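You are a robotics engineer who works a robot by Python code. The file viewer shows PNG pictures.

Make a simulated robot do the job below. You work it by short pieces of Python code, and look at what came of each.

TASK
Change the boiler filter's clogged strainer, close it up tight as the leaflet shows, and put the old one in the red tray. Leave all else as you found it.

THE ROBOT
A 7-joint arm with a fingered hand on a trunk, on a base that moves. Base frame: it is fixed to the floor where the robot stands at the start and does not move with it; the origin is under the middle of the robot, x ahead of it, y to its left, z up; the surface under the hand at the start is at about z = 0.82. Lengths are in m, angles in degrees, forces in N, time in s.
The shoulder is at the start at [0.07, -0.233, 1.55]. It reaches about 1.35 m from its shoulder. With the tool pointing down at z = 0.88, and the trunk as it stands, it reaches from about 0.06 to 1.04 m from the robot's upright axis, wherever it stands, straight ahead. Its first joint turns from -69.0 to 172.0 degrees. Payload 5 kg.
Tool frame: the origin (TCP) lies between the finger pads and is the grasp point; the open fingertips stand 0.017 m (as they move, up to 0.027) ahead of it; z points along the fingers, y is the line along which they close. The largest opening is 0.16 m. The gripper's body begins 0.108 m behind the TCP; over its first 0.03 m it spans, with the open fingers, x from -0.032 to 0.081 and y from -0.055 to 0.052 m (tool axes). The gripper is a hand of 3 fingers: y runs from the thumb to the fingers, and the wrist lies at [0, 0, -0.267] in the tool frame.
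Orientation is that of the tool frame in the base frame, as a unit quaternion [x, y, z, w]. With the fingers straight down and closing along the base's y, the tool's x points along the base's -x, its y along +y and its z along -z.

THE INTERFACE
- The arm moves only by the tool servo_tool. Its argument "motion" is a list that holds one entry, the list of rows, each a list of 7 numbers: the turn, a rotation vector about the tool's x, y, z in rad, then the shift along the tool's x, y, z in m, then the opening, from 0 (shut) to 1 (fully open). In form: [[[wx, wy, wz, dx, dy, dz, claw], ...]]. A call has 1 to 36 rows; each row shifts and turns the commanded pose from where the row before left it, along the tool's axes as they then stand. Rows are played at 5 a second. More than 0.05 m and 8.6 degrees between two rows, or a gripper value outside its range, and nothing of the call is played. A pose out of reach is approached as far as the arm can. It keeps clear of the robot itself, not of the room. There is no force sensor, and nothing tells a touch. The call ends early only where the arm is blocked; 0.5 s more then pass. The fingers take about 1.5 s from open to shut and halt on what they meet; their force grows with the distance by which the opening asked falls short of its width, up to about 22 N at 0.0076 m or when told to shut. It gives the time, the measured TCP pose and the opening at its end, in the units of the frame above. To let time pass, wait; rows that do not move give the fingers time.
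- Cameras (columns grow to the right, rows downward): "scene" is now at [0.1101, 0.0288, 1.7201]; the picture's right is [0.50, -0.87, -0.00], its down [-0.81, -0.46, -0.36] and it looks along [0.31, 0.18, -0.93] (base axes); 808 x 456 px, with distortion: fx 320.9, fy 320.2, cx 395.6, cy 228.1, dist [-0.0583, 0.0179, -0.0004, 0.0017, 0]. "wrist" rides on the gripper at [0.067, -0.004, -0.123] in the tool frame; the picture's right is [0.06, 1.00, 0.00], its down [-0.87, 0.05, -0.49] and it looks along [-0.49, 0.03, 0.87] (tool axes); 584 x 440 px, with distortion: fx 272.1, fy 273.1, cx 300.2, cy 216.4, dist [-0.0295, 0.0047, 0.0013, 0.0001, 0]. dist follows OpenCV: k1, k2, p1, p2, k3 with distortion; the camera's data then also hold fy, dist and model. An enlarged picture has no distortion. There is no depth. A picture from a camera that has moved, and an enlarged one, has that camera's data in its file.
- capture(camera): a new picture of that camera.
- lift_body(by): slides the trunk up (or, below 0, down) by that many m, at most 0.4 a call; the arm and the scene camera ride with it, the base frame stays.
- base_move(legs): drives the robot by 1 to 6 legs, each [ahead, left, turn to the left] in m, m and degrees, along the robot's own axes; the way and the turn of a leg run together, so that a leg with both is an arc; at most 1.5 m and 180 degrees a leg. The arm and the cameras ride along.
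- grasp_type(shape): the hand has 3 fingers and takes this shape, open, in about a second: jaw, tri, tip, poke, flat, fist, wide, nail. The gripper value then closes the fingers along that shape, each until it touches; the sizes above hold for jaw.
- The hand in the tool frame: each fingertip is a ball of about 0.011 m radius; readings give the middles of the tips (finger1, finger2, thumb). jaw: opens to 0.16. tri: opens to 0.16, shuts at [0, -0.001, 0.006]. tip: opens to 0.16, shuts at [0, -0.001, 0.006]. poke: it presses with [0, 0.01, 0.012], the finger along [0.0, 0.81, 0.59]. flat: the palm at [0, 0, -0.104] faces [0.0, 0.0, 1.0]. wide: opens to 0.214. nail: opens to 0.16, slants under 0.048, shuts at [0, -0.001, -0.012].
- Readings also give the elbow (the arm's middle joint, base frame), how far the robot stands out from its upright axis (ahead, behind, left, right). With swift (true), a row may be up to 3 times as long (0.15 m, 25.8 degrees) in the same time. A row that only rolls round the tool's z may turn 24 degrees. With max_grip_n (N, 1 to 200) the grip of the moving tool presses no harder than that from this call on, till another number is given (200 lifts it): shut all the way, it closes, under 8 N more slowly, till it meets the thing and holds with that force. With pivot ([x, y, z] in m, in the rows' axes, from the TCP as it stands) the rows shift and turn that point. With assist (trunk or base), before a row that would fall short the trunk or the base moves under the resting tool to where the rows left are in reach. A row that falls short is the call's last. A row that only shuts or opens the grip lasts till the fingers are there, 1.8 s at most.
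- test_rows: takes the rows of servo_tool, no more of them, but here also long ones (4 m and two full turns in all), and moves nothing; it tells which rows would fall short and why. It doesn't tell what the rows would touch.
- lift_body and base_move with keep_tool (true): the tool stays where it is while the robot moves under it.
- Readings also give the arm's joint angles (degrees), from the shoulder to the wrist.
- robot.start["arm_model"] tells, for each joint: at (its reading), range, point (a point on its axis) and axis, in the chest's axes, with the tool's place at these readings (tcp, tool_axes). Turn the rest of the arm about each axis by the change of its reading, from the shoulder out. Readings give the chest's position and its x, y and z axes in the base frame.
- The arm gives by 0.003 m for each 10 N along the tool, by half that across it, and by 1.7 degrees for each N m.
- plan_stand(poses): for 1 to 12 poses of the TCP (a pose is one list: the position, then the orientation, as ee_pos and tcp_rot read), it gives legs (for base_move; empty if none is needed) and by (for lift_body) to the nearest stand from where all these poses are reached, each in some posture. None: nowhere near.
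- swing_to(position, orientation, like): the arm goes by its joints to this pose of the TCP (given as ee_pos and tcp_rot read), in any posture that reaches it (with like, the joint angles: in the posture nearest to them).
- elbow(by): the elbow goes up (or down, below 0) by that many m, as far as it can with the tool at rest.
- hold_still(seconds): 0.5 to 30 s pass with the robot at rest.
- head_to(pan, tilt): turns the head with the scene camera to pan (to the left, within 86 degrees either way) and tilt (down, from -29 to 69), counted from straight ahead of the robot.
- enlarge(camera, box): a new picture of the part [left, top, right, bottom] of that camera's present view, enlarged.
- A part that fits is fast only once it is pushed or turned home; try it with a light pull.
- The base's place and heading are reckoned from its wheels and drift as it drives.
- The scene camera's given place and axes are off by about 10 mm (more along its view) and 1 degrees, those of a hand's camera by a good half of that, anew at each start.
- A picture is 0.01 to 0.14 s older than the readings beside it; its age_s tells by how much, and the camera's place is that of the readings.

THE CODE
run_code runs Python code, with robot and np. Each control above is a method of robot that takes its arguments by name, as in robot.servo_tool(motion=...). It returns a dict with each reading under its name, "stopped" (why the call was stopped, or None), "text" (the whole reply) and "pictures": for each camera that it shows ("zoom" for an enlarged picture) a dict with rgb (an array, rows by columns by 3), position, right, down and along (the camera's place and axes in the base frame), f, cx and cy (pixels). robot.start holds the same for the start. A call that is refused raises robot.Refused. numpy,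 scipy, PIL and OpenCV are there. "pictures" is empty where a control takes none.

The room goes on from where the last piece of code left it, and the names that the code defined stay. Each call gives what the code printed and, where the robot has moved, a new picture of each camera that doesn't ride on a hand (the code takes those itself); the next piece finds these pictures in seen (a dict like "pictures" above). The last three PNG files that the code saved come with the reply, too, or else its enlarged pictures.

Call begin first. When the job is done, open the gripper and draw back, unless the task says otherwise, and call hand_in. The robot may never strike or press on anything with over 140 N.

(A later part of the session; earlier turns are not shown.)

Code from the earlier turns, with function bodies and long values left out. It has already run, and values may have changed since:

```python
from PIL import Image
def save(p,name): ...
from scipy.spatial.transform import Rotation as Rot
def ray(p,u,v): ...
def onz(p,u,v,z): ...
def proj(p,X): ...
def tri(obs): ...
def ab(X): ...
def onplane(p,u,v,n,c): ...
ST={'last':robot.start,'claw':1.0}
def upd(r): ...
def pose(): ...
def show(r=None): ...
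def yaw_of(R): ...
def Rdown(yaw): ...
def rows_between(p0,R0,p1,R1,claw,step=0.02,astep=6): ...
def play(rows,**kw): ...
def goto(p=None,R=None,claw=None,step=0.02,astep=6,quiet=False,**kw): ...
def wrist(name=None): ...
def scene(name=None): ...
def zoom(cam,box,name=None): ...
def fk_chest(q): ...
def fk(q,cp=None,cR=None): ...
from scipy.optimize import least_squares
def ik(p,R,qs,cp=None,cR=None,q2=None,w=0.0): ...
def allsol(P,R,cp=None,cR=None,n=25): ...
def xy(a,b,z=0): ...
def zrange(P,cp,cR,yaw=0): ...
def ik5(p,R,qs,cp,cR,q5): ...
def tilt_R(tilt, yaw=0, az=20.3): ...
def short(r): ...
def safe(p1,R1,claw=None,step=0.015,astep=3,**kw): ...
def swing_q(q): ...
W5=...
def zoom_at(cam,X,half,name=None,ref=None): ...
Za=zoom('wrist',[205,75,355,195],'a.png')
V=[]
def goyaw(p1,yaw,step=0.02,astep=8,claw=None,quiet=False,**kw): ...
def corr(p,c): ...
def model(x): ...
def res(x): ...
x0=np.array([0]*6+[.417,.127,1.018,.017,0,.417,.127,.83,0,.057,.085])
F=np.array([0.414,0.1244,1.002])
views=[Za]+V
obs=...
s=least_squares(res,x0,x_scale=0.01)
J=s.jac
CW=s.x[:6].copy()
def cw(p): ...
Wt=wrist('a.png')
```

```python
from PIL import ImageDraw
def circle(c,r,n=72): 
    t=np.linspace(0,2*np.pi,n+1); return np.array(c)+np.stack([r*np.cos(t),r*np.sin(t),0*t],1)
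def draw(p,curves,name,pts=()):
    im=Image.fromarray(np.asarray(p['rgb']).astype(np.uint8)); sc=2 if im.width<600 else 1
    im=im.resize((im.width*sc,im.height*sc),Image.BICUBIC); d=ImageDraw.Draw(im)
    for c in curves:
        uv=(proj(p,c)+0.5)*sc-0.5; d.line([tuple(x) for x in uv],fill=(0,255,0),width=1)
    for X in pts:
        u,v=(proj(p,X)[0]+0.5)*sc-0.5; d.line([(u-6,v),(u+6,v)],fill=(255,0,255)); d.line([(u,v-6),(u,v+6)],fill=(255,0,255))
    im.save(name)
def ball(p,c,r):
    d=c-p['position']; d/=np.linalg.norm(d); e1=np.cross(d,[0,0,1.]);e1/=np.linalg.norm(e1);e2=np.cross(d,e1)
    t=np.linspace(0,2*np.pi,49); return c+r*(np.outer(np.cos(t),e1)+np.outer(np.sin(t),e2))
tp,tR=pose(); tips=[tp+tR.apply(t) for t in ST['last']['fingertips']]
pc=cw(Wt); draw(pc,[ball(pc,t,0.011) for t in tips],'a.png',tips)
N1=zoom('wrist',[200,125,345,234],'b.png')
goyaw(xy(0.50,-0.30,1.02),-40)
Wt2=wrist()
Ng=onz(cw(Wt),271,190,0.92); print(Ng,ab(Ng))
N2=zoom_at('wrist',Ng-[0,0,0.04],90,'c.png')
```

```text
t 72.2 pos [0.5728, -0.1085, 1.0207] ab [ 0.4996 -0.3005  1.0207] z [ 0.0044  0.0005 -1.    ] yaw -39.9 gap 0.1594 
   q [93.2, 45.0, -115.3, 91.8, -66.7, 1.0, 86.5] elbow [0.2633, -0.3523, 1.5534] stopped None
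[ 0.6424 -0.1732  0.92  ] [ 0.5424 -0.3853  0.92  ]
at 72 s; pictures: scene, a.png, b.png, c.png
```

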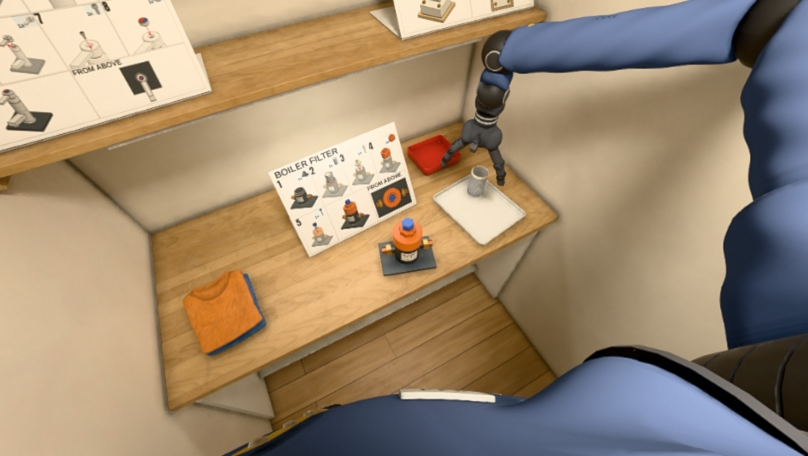

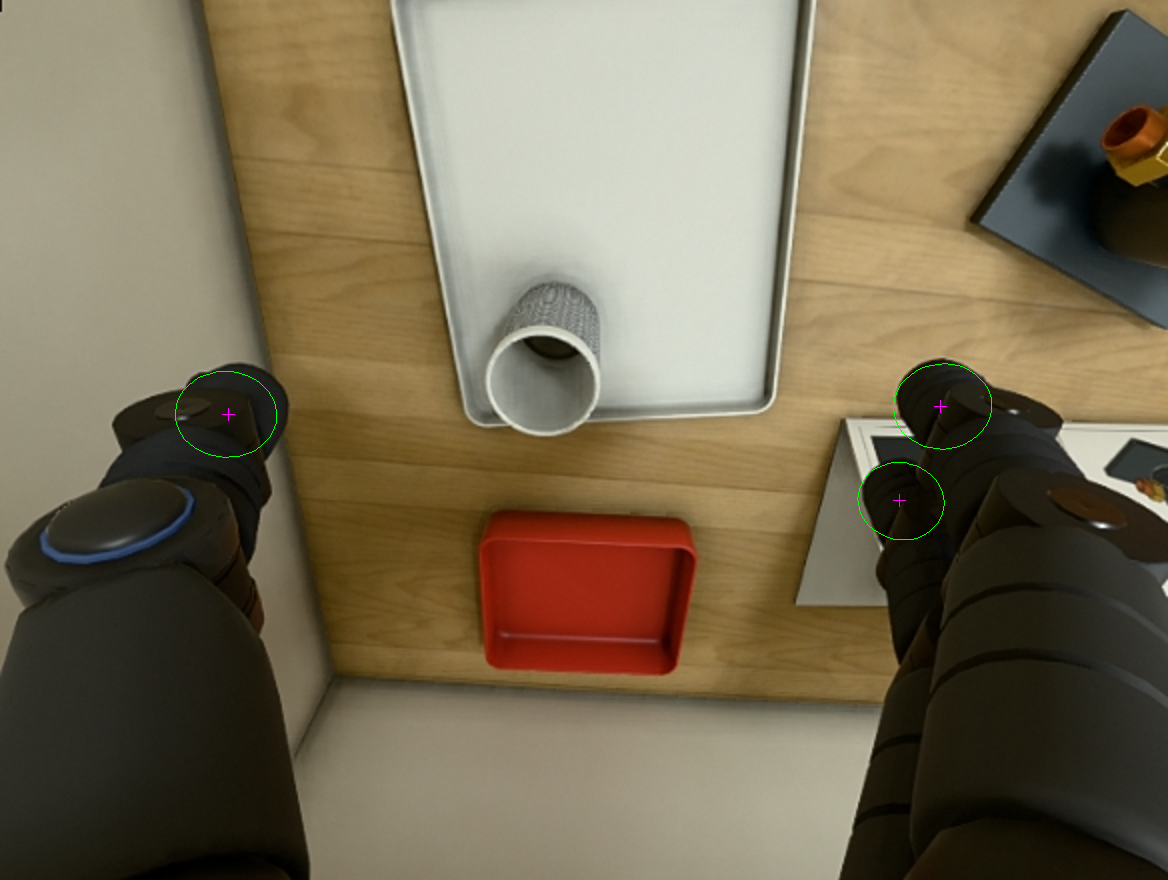

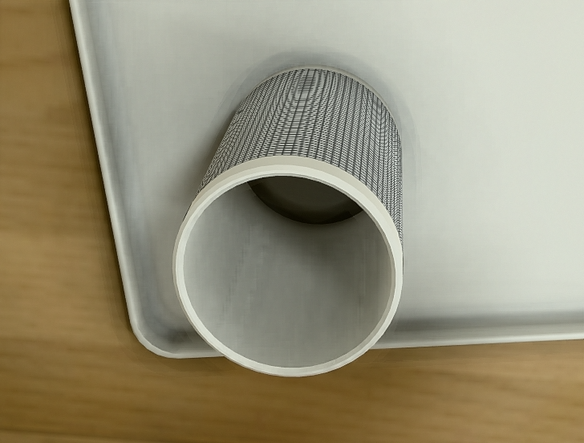

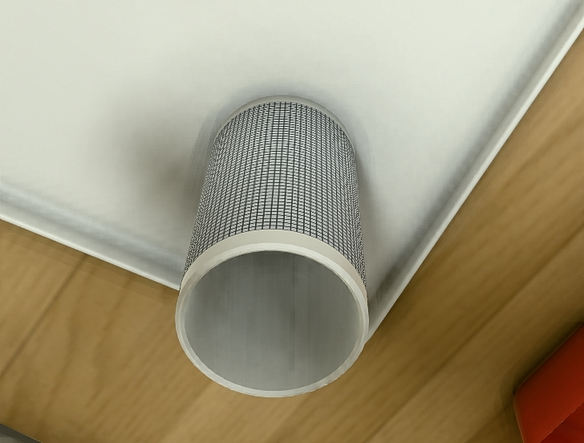

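```python
def fitcirc(obs,x0,fix={}):
    names=['x','y','z','r']; free=[i for i,n in enumerate(names) if n not in fix]
    def full(v):
        x=np.array(x0,float)
        for n,val in fix.items(): x[names.index(n)]=val
        x[free]=v; return x
    def f(v):
        x=full(v); e=[]
        for p,pts in obs:
            uv=proj(p,circle(x[:3],x[3],720))
            for q in pts:
                d=np.linalg.norm(uv-q,axis=1); i=min(max(d.argmin(),1),719); t=uv[i+1]-uv[i-1]; t/=np.linalg.norm(t)
                e.append(t[0]*(q[1]-uv[i][1])-t[1]*(q[0]-uv[i][0]))
        return np.array(e)
    s=least_squares(f,np.array(x0,float)[free],x_scale=0.01,diff_step=1e-4)
    print('circle',full(s.x),'res',np.round(s.fun,1)); return full(s.x)
ci=fitcirc([(cw(N1),[(184,275),(394,275),(290,176),(288,367)]),(cw(N2),[(185,322),(360,320),(272,251),(275,391)])],[.642,-.173,.92,.025])
co=fitcirc([(cw(N1),[(175,272),(402,275),(290,167),(289,376)]),(cw(N2),[(177,320),(367,320),(272,243),(275,397)])],[.642,-.173,.92,.028])
cb=fitcirc([(cw(N1),[(312,66),(270,79),(370,88)]),(cw(N2),[(283,95),(240,108),(330,113)])],[.642,-.173,.82,.028],fix=dict(r=co[3]))
NEW=co.copy()
# cap top outer edge, cap bottom, knob
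cc=fitcirc([(cw(V[0]),[(171,215),(386,220),(278,112),(277,327)]),(cw(V[3]),[(143,230),(354,270),(240,155),(270,355)]),(cw(V[4]),[(218,275),(421,245),(335,167),(300,361)])],[.414,.124,.97,.046])
print(tri([(cw(V[0]),266,170),(cw(V[3]),229,206)]))
```

```text
circle [ 0.6404 -0.1724  0.9306  0.0262] res [ 0.9  0.9 -0.8 -0.1 -0.  -0.7  0.1 -0.6]
circle [ 0.6405 -0.1725  0.9305  0.0285] res [ 0.2  0.  -0.9  1.   0.2 -1.5  1.4 -0.3]
circle [ 0.6411 -0.1726  0.823   0.0285] res [-0.2 -1.  -1.1  1.2  1.8 -1.5]
circle [0.4137 0.1242 0.9636 0.0428] res [ 0.2 -0.3 -1.2  2.2  0.9  1.2 -1.8 -1.4 -0.5  0.2  2.4 -1.7]
(array([0.3922, 0.1177, 0.961 ]), [np.float64(0.0004773738123829683), np.float64(0.0004773738123827998)])
at 72 s; pictures: none, as the robot has not moved
```

```python
goyaw(xy(0.47,-0.22,1.09),0,quiet=True)
goyaw([F[0],F[1],1.06],0,claw=0.0)
def rel(d=(0,0,0),turn=0,n=1,claw=None,hold=0,**kw):
    # d in base axes, turn in degrees counter-clockwise from above (tool z down)
    if claw is not None: ST['claw']=claw
    p,R=pose(); rows=[]
    for i in range(n):
        dd=R.inv().apply(np.array(d,float)/n); w=R.inv().apply([0,0,np.radians(turn)/n])
        if turn and abs(R.as_matrix()[2,2])>0.999: w=np.array([0,0,-np.radians(turn)/n])
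        rows.append([*map(float,w),*map(float,dd),float(ST['claw'])]); R=R*Rot.from_rotvec(w)
    rows+=[[0,0,0,0,0,0,float(ST['claw'])]]*hold
    r=play(rows,**kw); short(r); ST['yaw']=ST.get('yaw',0)+turn
    return r
r=rel(hold=3); print(r['fingertips'],r['finger_gap'])
goyaw([F[0],F[1]+0.004,1.035],0,step=0.01)
z0=pose()[0][2]
for i in range(10):
    r=rel((0,0,-0.002),hold=1); zc=z0-0.002*(i+1)
    print(round(zc,4),r['ee_pos'],round(r['ee_pos'][2]-zc,4),r['fingertips'])
    if r['ee_pos'][2]-zc>0.002 or r['stopped']: break
```

```text
t 76.3 pos [0.414, 0.1252, 1.0611] ab [ 0.4317 -0.0262  1.0611] z [-0.008  0.002 -1.   ] yaw -0.0 gap 0.1026 
   q [94.9, 33.0, -113.9, 115.6, -69.1, -5.0, 80.9] elbow [0.3324, -0.259, 1.5812] stopped None
[[0.015, 0.0388, 0.0071], [-0.0149, 0.0387, 0.0078], [-0.001, -0.0447, 0.0055]] 0.0604
t 78.9 pos [0.4142, 0.1266, 1.0337] ab [ 0.4324 -0.025   1.0337] z [ 0.   -0.01 -1.  ] yaw -0.0 gap 0.0177 
   q [92.9, 32.1, -114.7, 114.6, -68.5, -7.6, 80.6] elbow [0.3351, -0.2511, 1.5607] stopped None
1.0317 [0.413, 0.1263, 1.0325] 0.0008 [[0.0148, 0.0038, 0.0049], [-0.0147, 0.004, 0.0052], [0.0001, -0.0081, 0.0038]]
1.0297 [0.4129, 0.1274, 1.0319] 0.0022 [[0.0148, 0.0032, 0.0056], [-0.015, 0.0038, 0.0048], [0.0001, -0.006, 0.0029]]
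at 81 s; pictures: scene
```

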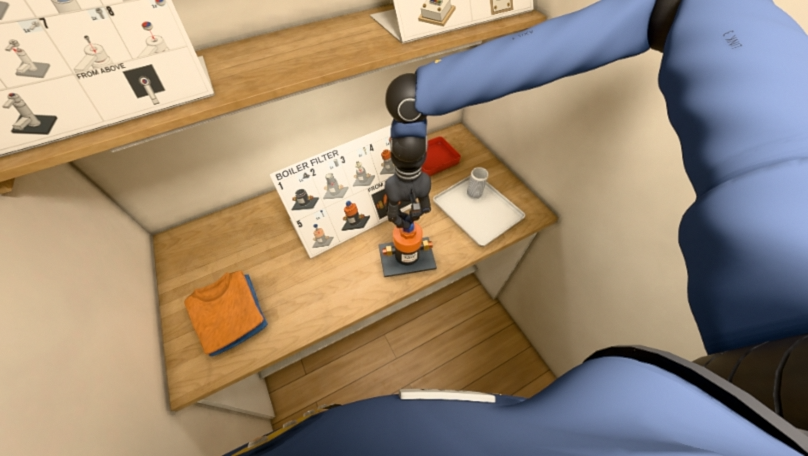

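```python
zoom('scene',[350,195,470,263],'a.png')
zc=1.031
for i in range(7):
    r=rel((0,0,-0.002),hold=2); zc-=0.002
    print(round(zc,4),r['ee_pos'],round(r['ee_pos'][2]-zc,4),r['fingertips'],r['chest position'])
    if r['ee_pos'][2]-zc>0.003 or r['stopped']: break
zoom('scene',[350,195,470,263],'b.png')
wrist('c.png');
```

```text
1.029 [0.4138, 0.1279, 1.0281] -0.0009 [[0.0148, 0.0032, 0.0056], [-0.015, 0.0038, 0.0048], [0.0001, -0.006, 0.0029]] [-0.219, 0.2458, 1.5509]
1.027 [0.4144, 0.1275, 1.0281] 0.0011 [[0.0148, 0.0032, 0.0056], [-0.015, 0.0038, 0.0048], [0.0001, -0.006, 0.0029]] [-0.219, 0.2449, 1.5415]
1.025 [0.4145, 0.1273, 1.028] 0.003 [[0.0148, 0.0032, 0.0056], [-0.015, 0.0038, 0.0048], [0.0001, -0.006, 0.0029]] [-0.2209, 0.2449, 1.5415]
at 83 s; pictures: scene, a.png, b.png, c.png
```

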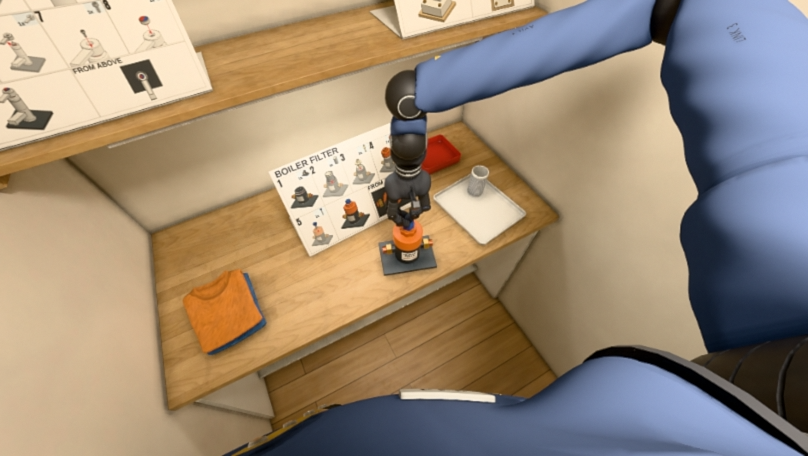

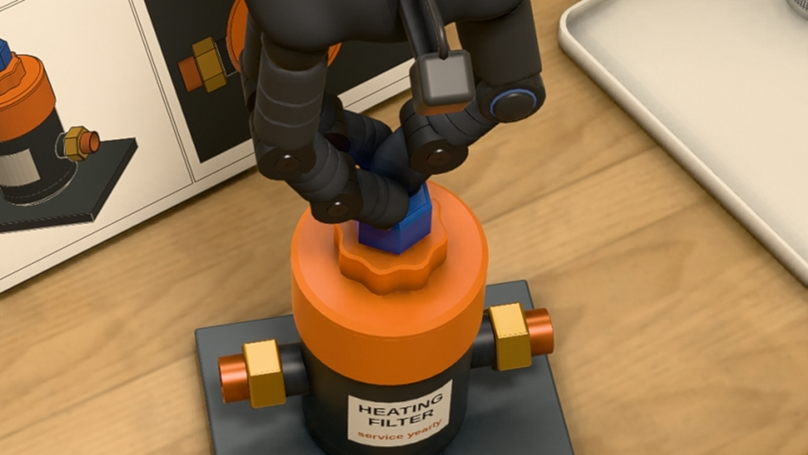

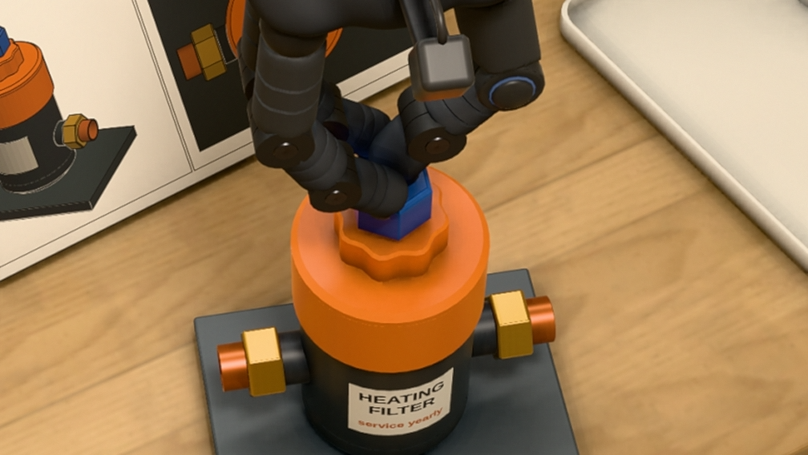

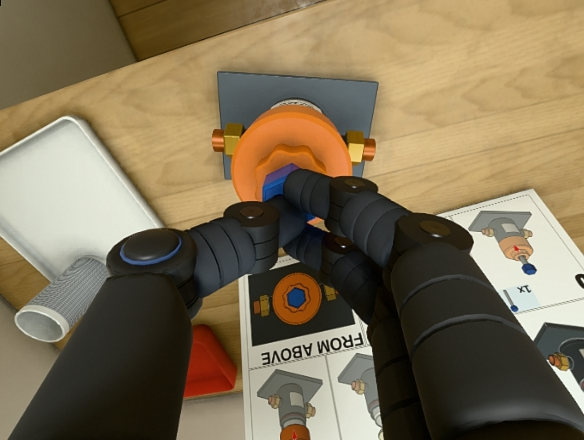

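```python
r=rel((0,0,-0.002),hold=2); print(r['ee_pos'],r['fingertips'],r['chest position'])
r=rel((0,0,0.02),n=2,hold=1); show(r)
r=rel(claw=0.36,hold=1); show(r); print(r['fingertips'])
def settle(p,yaw,tol=0.0009,tries=3):
    for i in range(tries):
        rel(hold=2)
        p0,R0=pose(); err=np.array(p)-p0; ang=np.degrees((R0.inv()*Rdown(yaw)).magnitude())
        if np.linalg.norm(err)<tol and ang<0.4: break
        goyaw(p,yaw,quiet=True)
    show()
goyaw([F[0],F[1],1.03],1,step=0.01); settle([F[0],F[1],1.03],1)
goyaw([F[0],F[1],1.009],1,step=0.005); settle([F[0],F[1],1.009],1)
zoom('scene',[350,185,470,253],'a.png'); wrist('b.png');
```

```text
[0.4147, 0.1273, 1.0279] [[0.0148, 0.0032, 0.0056], [-0.015, 0.0038, 0.0048], [0.0001, -0.0054, 0.0024]] [-0.2212, 0.2449, 1.5414]
t 84.8 pos [0.4143, 0.1294, 1.0425] ab [ 0.4335 -0.0224  1.0425] z [ 0.002  -0.01   -0.9999] yaw -0.1 gap 0.0002 
   q [94.9, 31.8, -115.4, 115.4, -68.1, -6.2, 81.6] elbow [0.3393, -0.25, 1.5727] stopped None
t 86.1 pos [0.4147, 0.1291, 1.0424] ab [ 0.4337 -0.0228  1.0424] z [ 0.002 -0.008 -1.   ] yaw -0.1 gap 0.0577 
   q [94.9, 31.8, -115.4, 115.4, -68.1, -6.2, 81.6] elbow [0.3393, -0.25, 1.5727] stopped None
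[[0.0142, 0.0386, 0.0072], [-0.0149, 0.0392, 0.0073], [0.0, -0.0422, 0.0052]]
t 86.9 pos [0.4119, 0.1225, 1.0303] ab [ 0.4288 -0.028   1.0303] z [-0.     0.002 -1.   ] yaw 0.9 gap 0.0577 
   q [94.0, 32.6, -115.7, 115.1, -67.1, -7.0, 79.4] elbow [0.3337, -0.2575, 1.5619] stopped None
t 90.6 pos [0.414, 0.1239, 1.0309] ab [ 0.4313 -0.0274  1.0309] z [-0.002  0.002 -1.   ] yaw 1.5 gap 0.0577 
   q [94.0, 32.5, -115.7, 115.0, -67.1, -6.9, 78.9] elbow [0.3316, -0.2562, 1.5649] stopped None
t 91.9 pos [0.4142, 0.1238, 1.009] ab [ 0.4314 -0.0276  1.009 ] z [ 0.004 -0.004 -1.   ] yaw 1.0 gap 0.0577 
   q [92.3, 31.9, -116.2, 113.8, -66.6, -8.6, 78.9] elbow [0.3415, -0.2524, 1.5467] stopped None
t 92.6 pos [0.4142, 0.1238, 1.0093] ab [ 0.4314 -0.0276  1.0093] z [ 0.004 -0.004 -1.   ] yaw 1.0 gap 0.0577 
   q [92.3, 31.9, -116.2, 113.9, -66.6, -8.6, 78.9] elbow [0.3415, -0.2524, 1.5467] stopped None
at 93 s; pictures: scene, a.png, b.png
```

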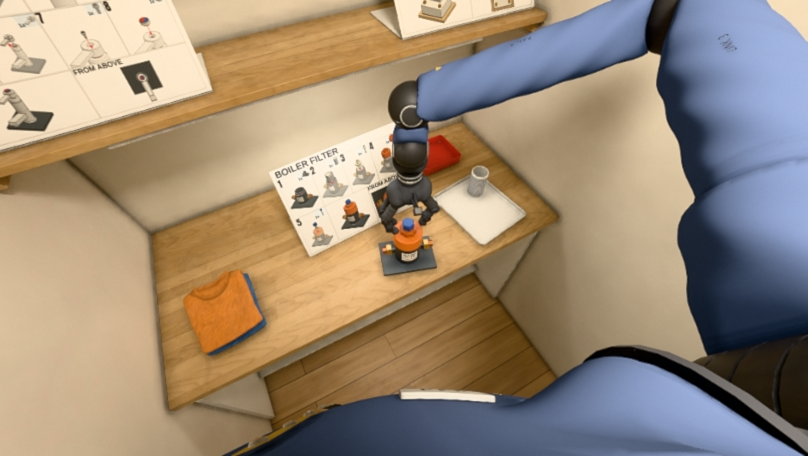

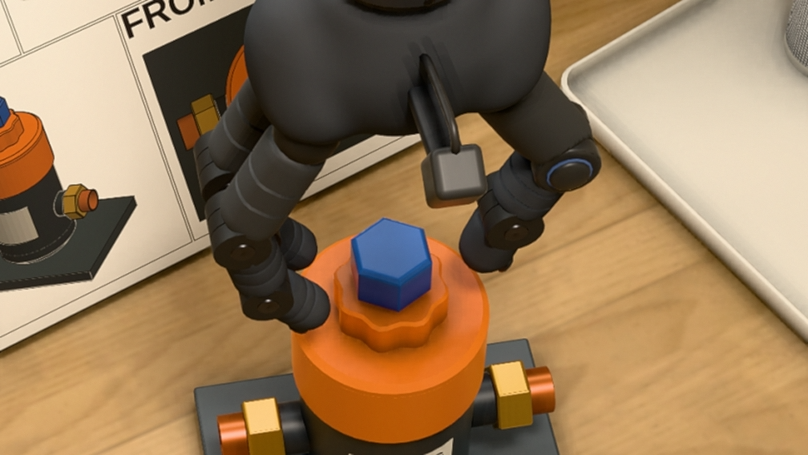

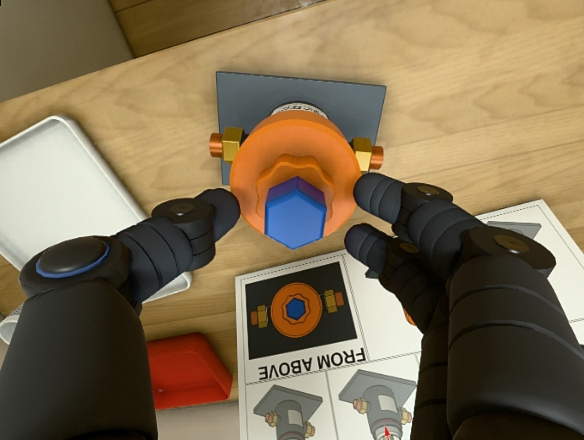

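```python
r=rel((0,0,-0.001),hold=1)
r=rel(claw=0.0,hold=2); show(r); print(r['fingertips'])
Wg=zoom('wrist',[200,110,400,260],'a.png')
for i in range(3):
    r=rel((0,0,0.002),hold=2); print(r['ee_pos'],r['finger_gap'],r['fingertips'])
zoom('scene',[350,185,470,253],'b.png'); zoom('wrist',[200,110,400,260],'c.png');
```

```text
t 95.1 pos [0.4147, 0.1251, 1.0079] ab [ 0.4323 -0.0265  1.0079] z [ 0.004 -0.004 -1.   ] yaw 1.0 gap 0.0249 
   q [92.1, 31.9, -116.2, 113.7, -66.5, -8.7, 78.8] elbow [0.3366, -0.2529, 1.5446] stopped None
[[0.0147, 0.0184, 0.0056], [-0.0146, 0.0226, 0.0065], [-0.0005, -0.0245, 0.0042]]
[0.4137, 0.1253, 1.0094] 0.0249 [[0.0147, 0.0184, 0.0056], [-0.0146, 0.0226, 0.0065], [-0.0005, -0.0245, 0.0042]]
[0.4141, 0.125, 1.0103] 0.0248 [[0.0147, 0.0184, 0.0056], [-0.0146, 0.0226, 0.0065], [-0.0005, -0.0245, 0.0042]]
[0.4142, 0.1249, 1.0142] 0.0243 [[0.0151, 0.0183, 0.0056], [-0.0147, 0.0222, 0.0064], [-0.0005, -0.0245, 0.0042]]
at 98 s; pictures: scene, a.png, b.png, c.png
```

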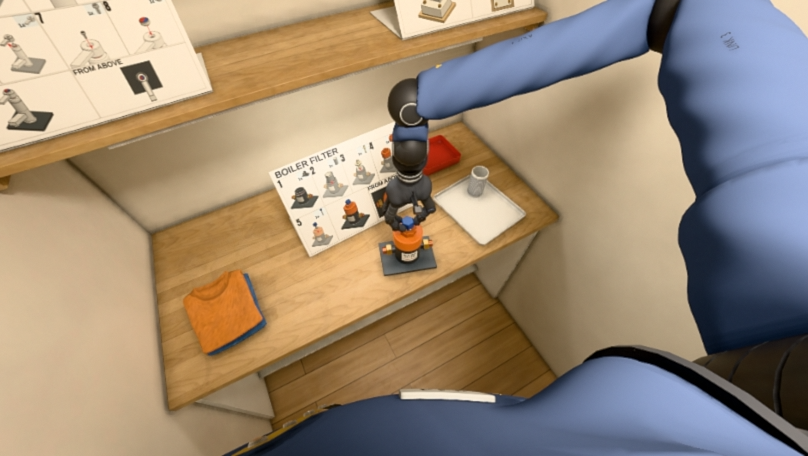

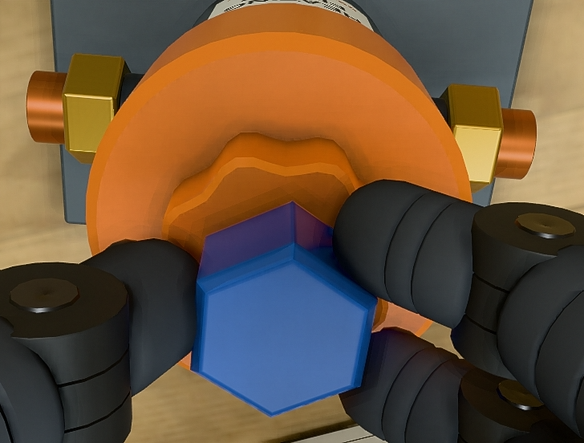

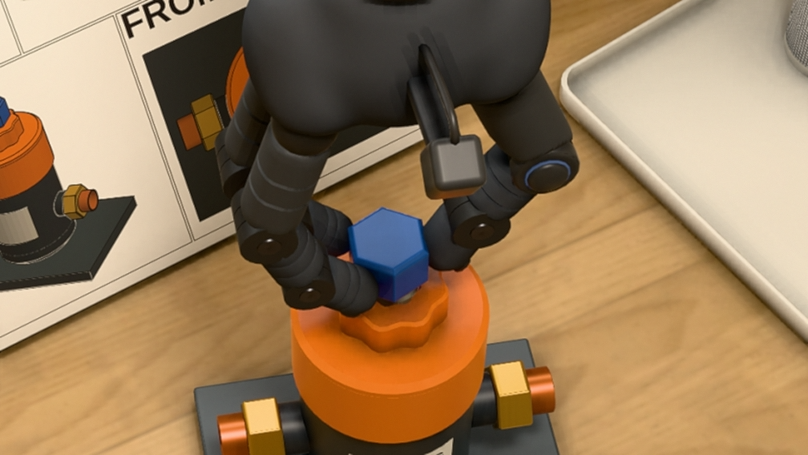

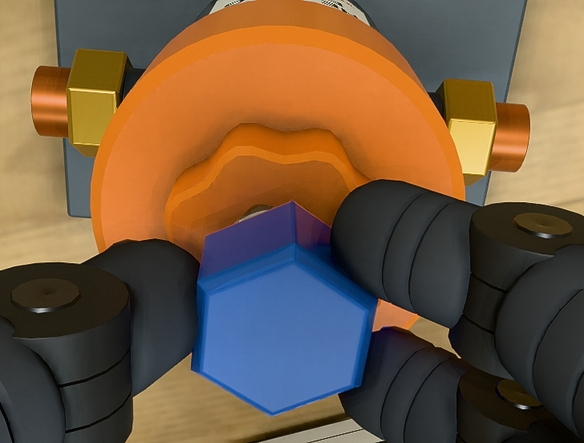

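```python
r=rel((0,0,0.03),n=8,hold=1); show(r)
zoom('scene',[340,165,480,244],'a.png')
r=rel((0,0,0.06),n=10,hold=1); show(r)
zoom('scene',[320,145,500,246],'b.png'); wrist('c.png');
```

```text
t 99.8 pos [0.4137, 0.1244, 1.0426] ab [ 0.4312 -0.0269  1.0426] z [ 0.004 -0.004 -1.   ] yaw 1.0 gap 0.0243 
   q [95.9, 32.5, -115.3, 116.1, -68.2, -5.6, 80.6] elbow [0.3305, -0.2557, 1.5694] stopped None
t 102.3 pos [0.4131, 0.1238, 1.1031] ab [ 0.4304 -0.0272  1.1031] z [ 0.004 -0.002 -1.   ] yaw 1.0 gap 0.0243 
   q [100.1, 33.4, -113.2, 118.7, -71.0, -1.4, 82.5] elbow [0.3248, -0.2634, 1.6103] stopped None
at 102 s; pictures: scene, a.png, b.png, c.png
```

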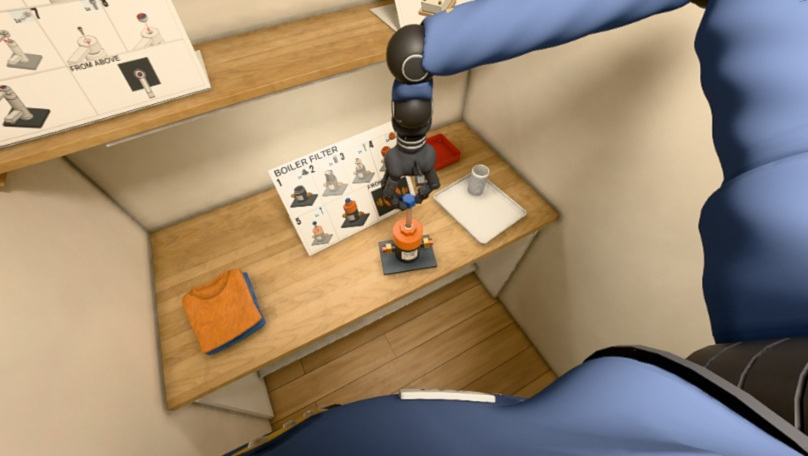

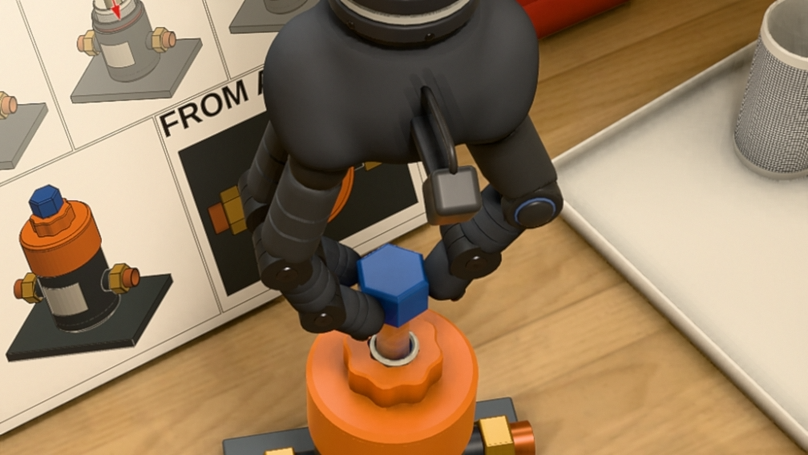

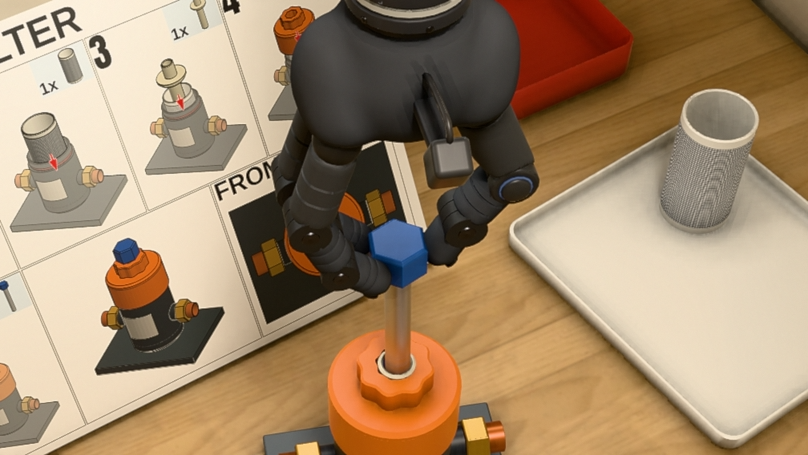

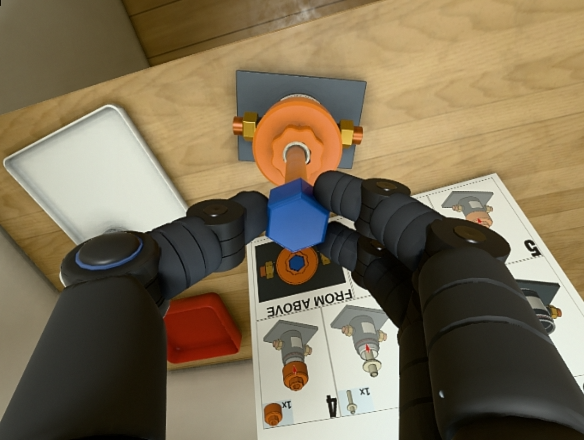

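```python
r=rel((0,0,0.025),n=5,hold=1); show(r)
Zr0=zoom('scene',[350,180,470,248],'a.png')
r=rel((0,0,0.035),n=6,hold=1); show(r)
Zr1=zoom('scene',[330,160,490,250],'b.png'); Zr2=zoom('wrist',[220,110,380,260],'c.png'); Zr2['tcp']=pose()
```

```text
t 103.8 pos [0.4142, 0.1246, 1.1287] ab [ 0.4317 -0.0268  1.1287] z [ 0.004 -0.004 -1.   ] yaw 1.0 gap 0.0242 
   q [103.4, 33.2, -113.8, 119.6, -70.8, 1.3, 83.4] elbow [0.3254, -0.2591, 1.6346] stopped None
t 105.3 pos [0.4127, 0.1233, 1.1638] ab [ 0.4298 -0.0275  1.1638] z [ 0.004 -0.004 -1.   ] yaw 1.0 gap 0.0242 
   q [105.4, 33.8, -112.3, 120.4, -72.4, 3.7, 83.8] elbow [0.3154, -0.2642, 1.6564] stopped None
at 105 s; pictures: scene, a.png, b.png, c.png
```

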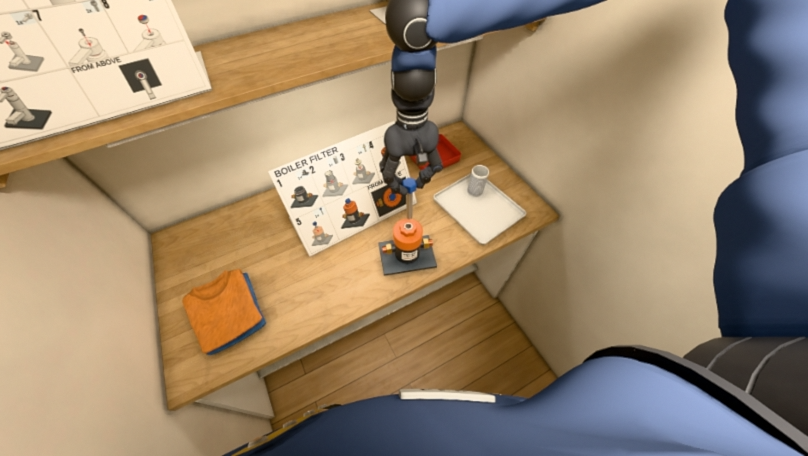

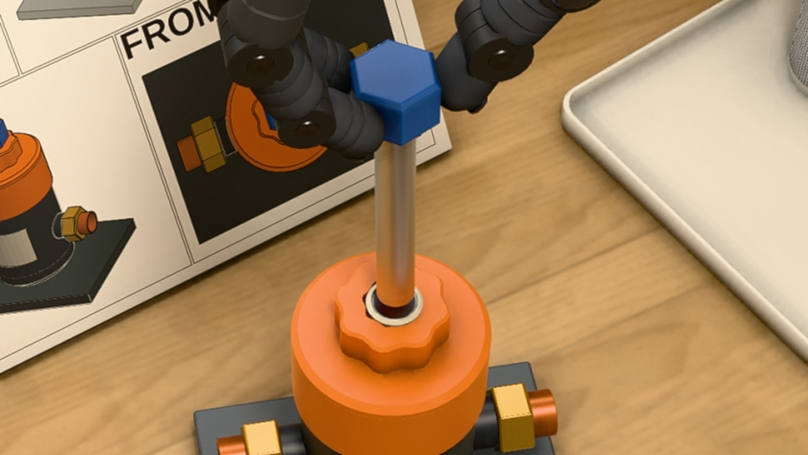

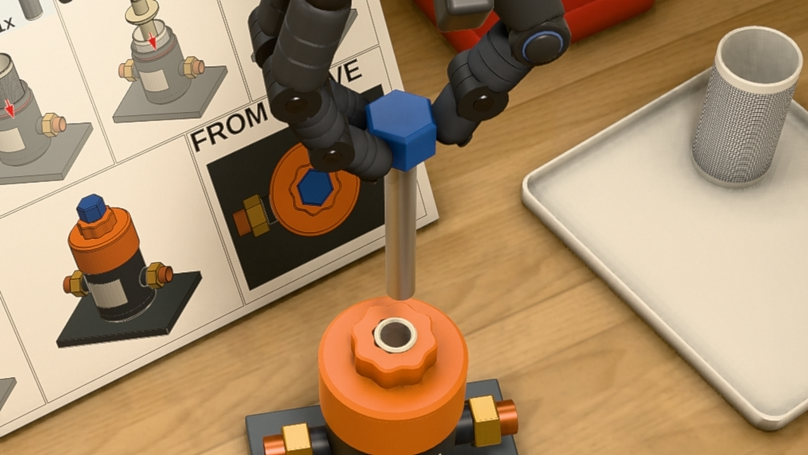

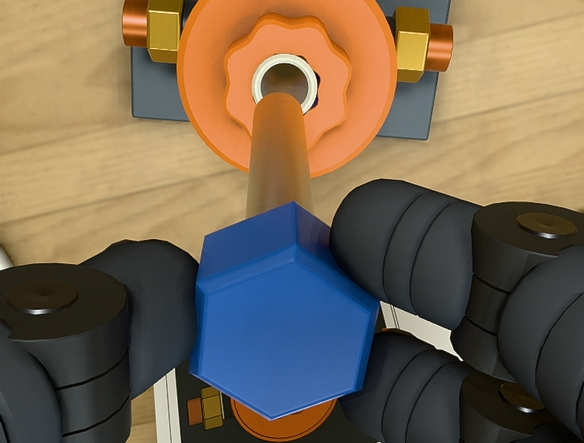

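```python
CW0=CW.copy()
# shift the wrist calibration up by 2.5 mm to agree with the touch
p_=wrist(); M=np.stack([p_['right'],p_['down'],p_['along']],1); CW=CW0.copy(); CW[:3]+=M.T@np.array([0,0,0.002])
for uv in [(237,212),(385,206)]: print(ab(onz(cw(Wt),*uv,0.837)))
for uv in [(120,116),(23,170),(207,246)]: print(ab(onz(cw(W5),*uv,0.837)))
# view the rod from the side by turning the hand; the scene camera shows the lean across its view
out=[]
for i,yaw in enumerate([1,91,181]):
    goyaw([F[0],F[1],1.164],yaw,quiet=True); rel(hold=1); show()
    out.append(zoom('scene',[350,170,470,238],'abc'[i]+'.png')); out[-1]['tcp']=pose()
```

```text
[ 0.6159 -0.441   0.837 ]
[ 0.5925 -0.23    0.837 ]
[ 0.3393 -0.2606  0.837 ]
[ 0.368  -0.4722  0.837 ]
[ 0.5976 -0.2332  0.837 ]
t 106.3 pos [0.4154, 0.1253, 1.1632] ab [ 0.4331 -0.0266  1.1632] z [-0.0041  0.006  -1.    ] yaw 1.0 gap 0.0242 
   q [105.2, 34.0, -112.1, 120.0, -72.0, 4.3, 83.3] elbow [0.316, -0.2685, 1.6545] stopped None
t 109.8 pos [0.4133, 0.1254, 1.1646] ab [ 0.4311 -0.0258  1.1646] z [ 0.0028 -0.0028 -1.    ] yaw 90.8 gap 0.0235 
   q [108.9, 32.3, -117.4, 120.6, -67.7, 4.8, -5.3] elbow [0.3135, -0.2554, 1.6847] stopped None
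t 113.4 pos [0.4132, 0.1241, 1.1629] ab [ 0.4306 -0.027   1.1629] z [ 0.  0. -1.] yaw -179.0 gap 0.0235 
   q [113.3, 30.2, -123.9, 120.8, -61.7, 6.3, -94.6] elbow [0.3107, -0.2361, 1.726] stopped None
at 113 s; pictures: scene, a.png, b.png, c.png
```

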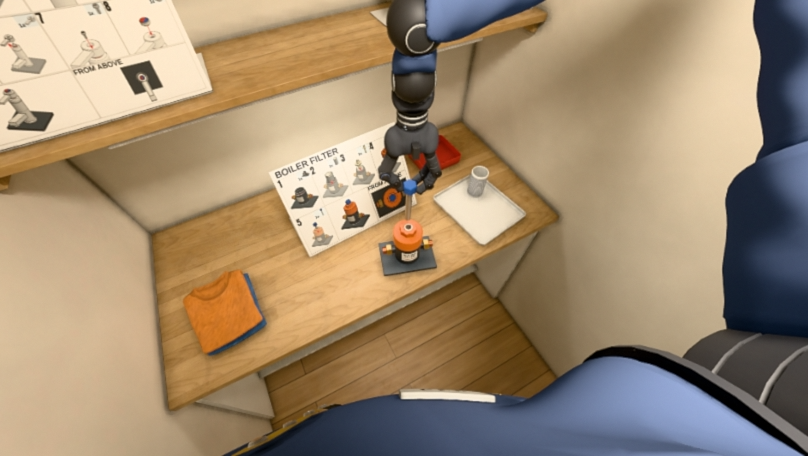

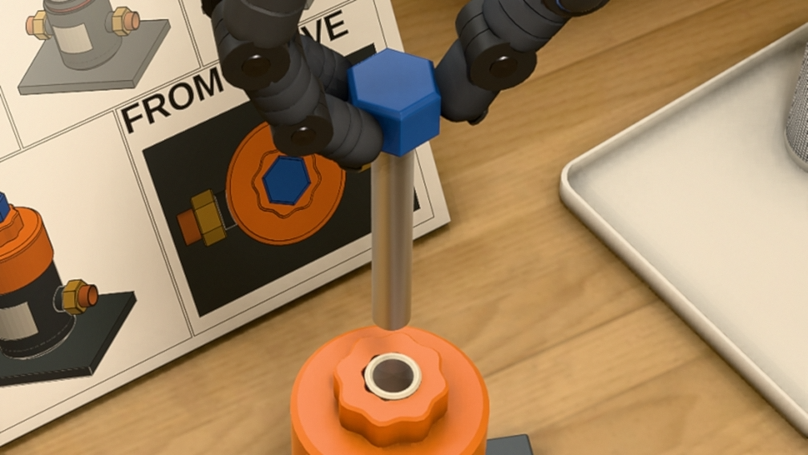

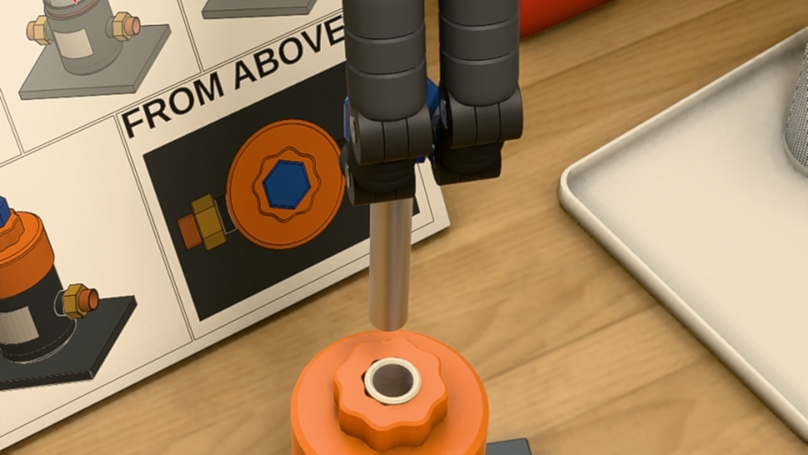

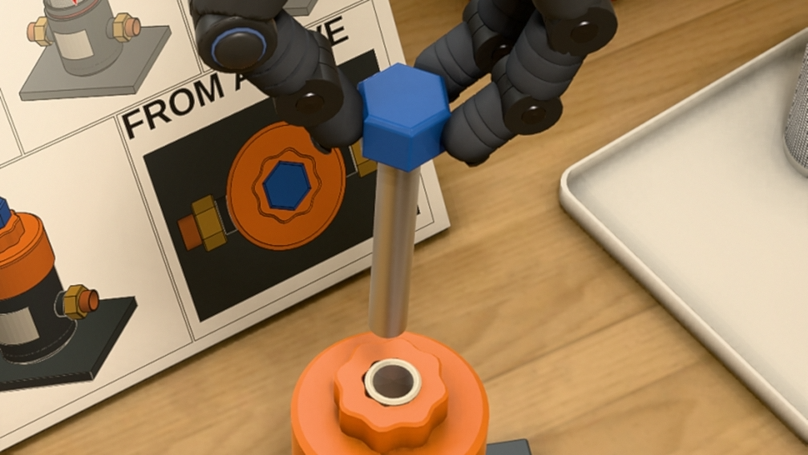

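```python
goyaw([F[0],F[1],1.164],20,quiet=True)
ROD=xy(0.425,-0.405)
goyaw(ROD+[0,0,1.12],20)
goyaw(ROD+[0,0,0.972],20,step=0.015); settle(ROD+[0,0,0.972],20)
Zp=zoom_at('scene',ROD+[0,0,0.89],70,'a.png'); zoom('wrist',[200,80,400,260],'b.png');
```

```text
t 122.7 pos [0.5373, -0.2328, 1.1239] ab [ 0.4232 -0.4047  1.1239] z [ 0.0057 -0.0092 -0.9999] yaw 19.8 gap 0.0234 
   q [107.3, 55.1, -123.9, 96.7, -69.5, 6.4, 20.2] elbow [0.1815, -0.4234, 1.6325] stopped None
t 125.4 pos [0.5381, -0.2321, 0.9708] ab [ 0.4242 -0.4044  0.9708] z [ 0.0043 -0.0013 -1.    ] yaw 19.8 gap 0.0234 
   q [94.4, 52.0, -125.2, 90.1, -58.1, 2.1, 18.2] elbow [0.2128, -0.4083, 1.5617] stopped None
t 129.0 pos [0.5396, -0.2325, 0.9713] ab [ 0.4254 -0.4053  0.9713] z [ 0.002   0.0003 -1.    ] yaw 19.8 gap 0.0226 
   q [94.3, 51.9, -125.0, 89.7, -58.2, 2.4, 18.0] elbow [0.2118, -0.406, 1.5591] stopped None
at 129 s; pictures: scene, a.png, b.png
```

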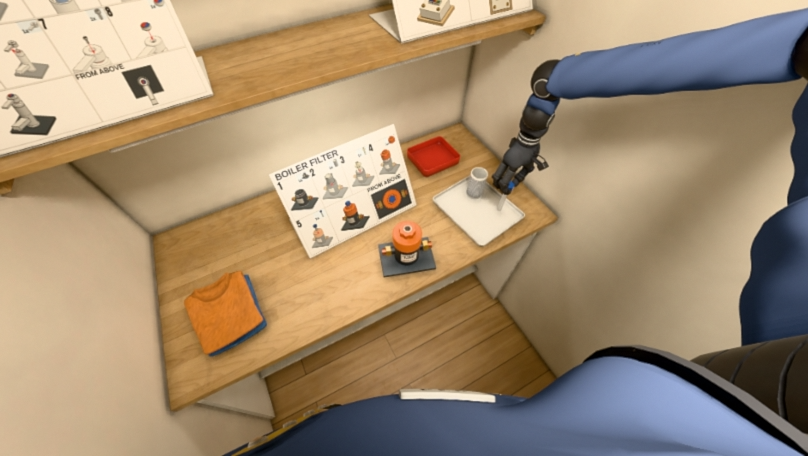

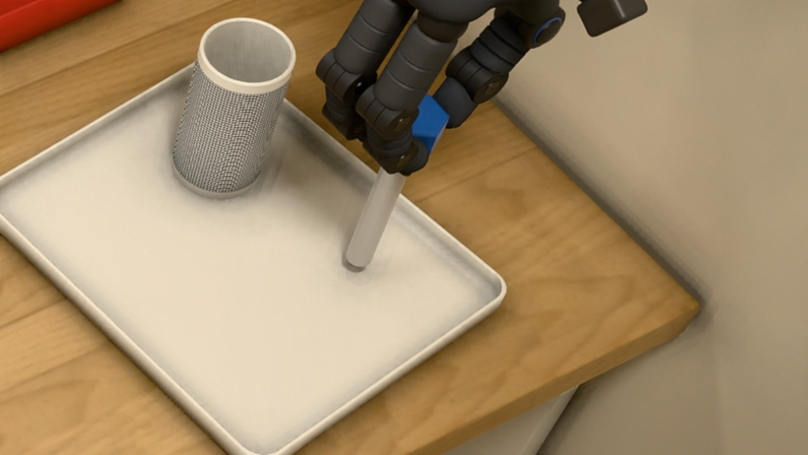

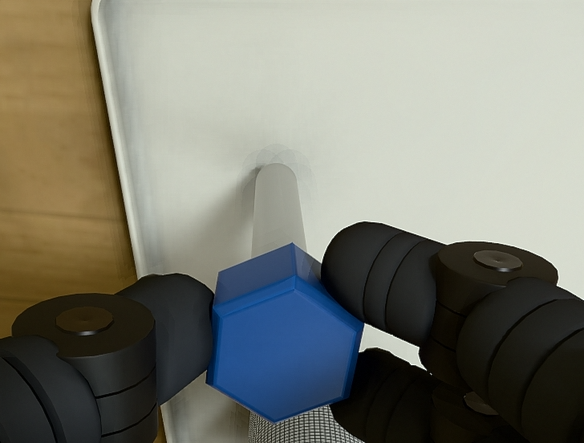

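```python
def touch_down(maxd,step=0.002,thr=0.002,hold=2,cb=None):
    z0=pose()[0][2]; log=[]
    for i in range(int(round(maxd/step))):
        r=rel((0,0,-step),hold=hold); zc=z0-step*(i+1); log.append(r['ee_pos'][2])
        print(round(zc,4),r['ee_pos'],round(r['ee_pos'][2]-zc,4),r['finger_gap'],cb() if cb else '')
        if r['ee_pos'][2]-zc>thr or r['stopped']: return True
    return False
def blue_c():
    im=wrist()['rgb'].astype(float); sub=im[150:280,230:370]
    m=(sub[...,2]>1.6*sub[...,0]+10)&(sub[...,2]>70); v,u=np.nonzero(m); return np.round([u.mean()+230,v.mean()+150,m.sum()],1)
print(blue_c())
touch_down(0.008,cb=blue_c)
Zp=zoom_at('scene',ROD+[0,0,0.88],60,'a.png'); zoom('wrist',[200,80,400,260],'b.png');
```

```text
[ 295.1  217.  3107. ]
0.9693 [0.5399, -0.2314, 0.9682] -0.0011 0.0226 [ 295.1  217.  3147. ]
0.9673 [0.5405, -0.2325, 0.9674] 0.0001 0.0233 [ 295.  217. 3158.]
0.9653 [0.5394, -0.2338, 0.9658] 0.0005 0.0233 [ 294.9  217.  3140. ]
0.9633 [0.5387, -0.2326, 0.9639] 0.0006 0.0233 [ 295.  217. 3149.]
at 132 s; pictures: scene, a.png, b.png
```

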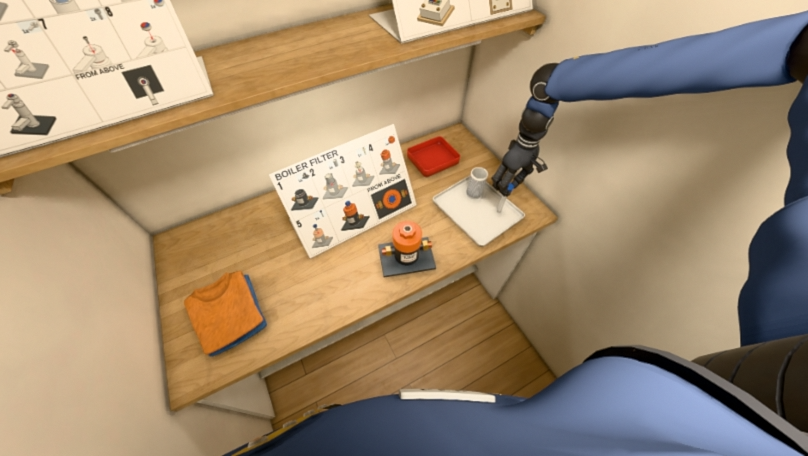

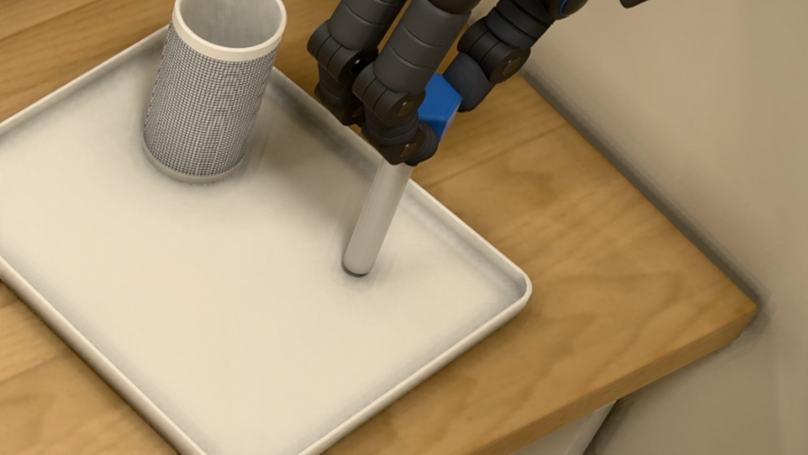

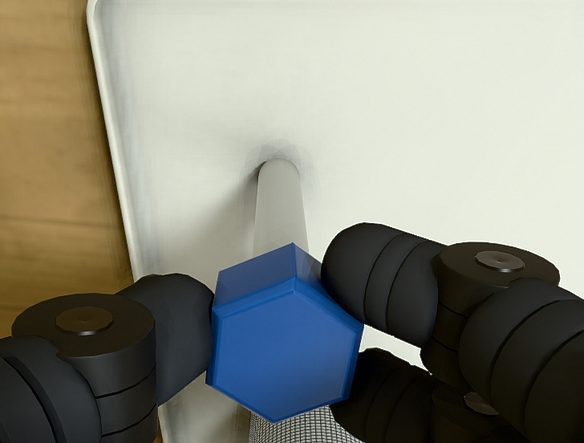

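```python
touch_down(0.004,cb=blue_c,thr=0.0012)
Zp=zoom_at('scene',ROD+[0,0,0.86],40,'a.png'); Zw=zoom('wrist',[200,80,400,260],'b.png')
tp,tR=pose()
pc=cw(Zw); head=onz(pc,286,349,tp[2]+0.002); print('head',head,tR.inv().apply(head-tp))
foot=np.array([head[0],head[1],0.825])
draw(pc,[circle(foot,0.0078),circle(head,0.018)],'b.png')
```

```text
0.9619 [0.5386, -0.2337, 0.9616] -0.0003 0.0233 [ 294.9  217.  3148. ]
0.9599 [0.5394, -0.2324, 0.9587] -0.0012 0.0233 [ 295.  217. 3168.]
head [ 0.5388 -0.2315  0.9607] [ 0.0003  0.001  -0.002 ]
at 134 s; pictures: scene, a.png, b.png
```

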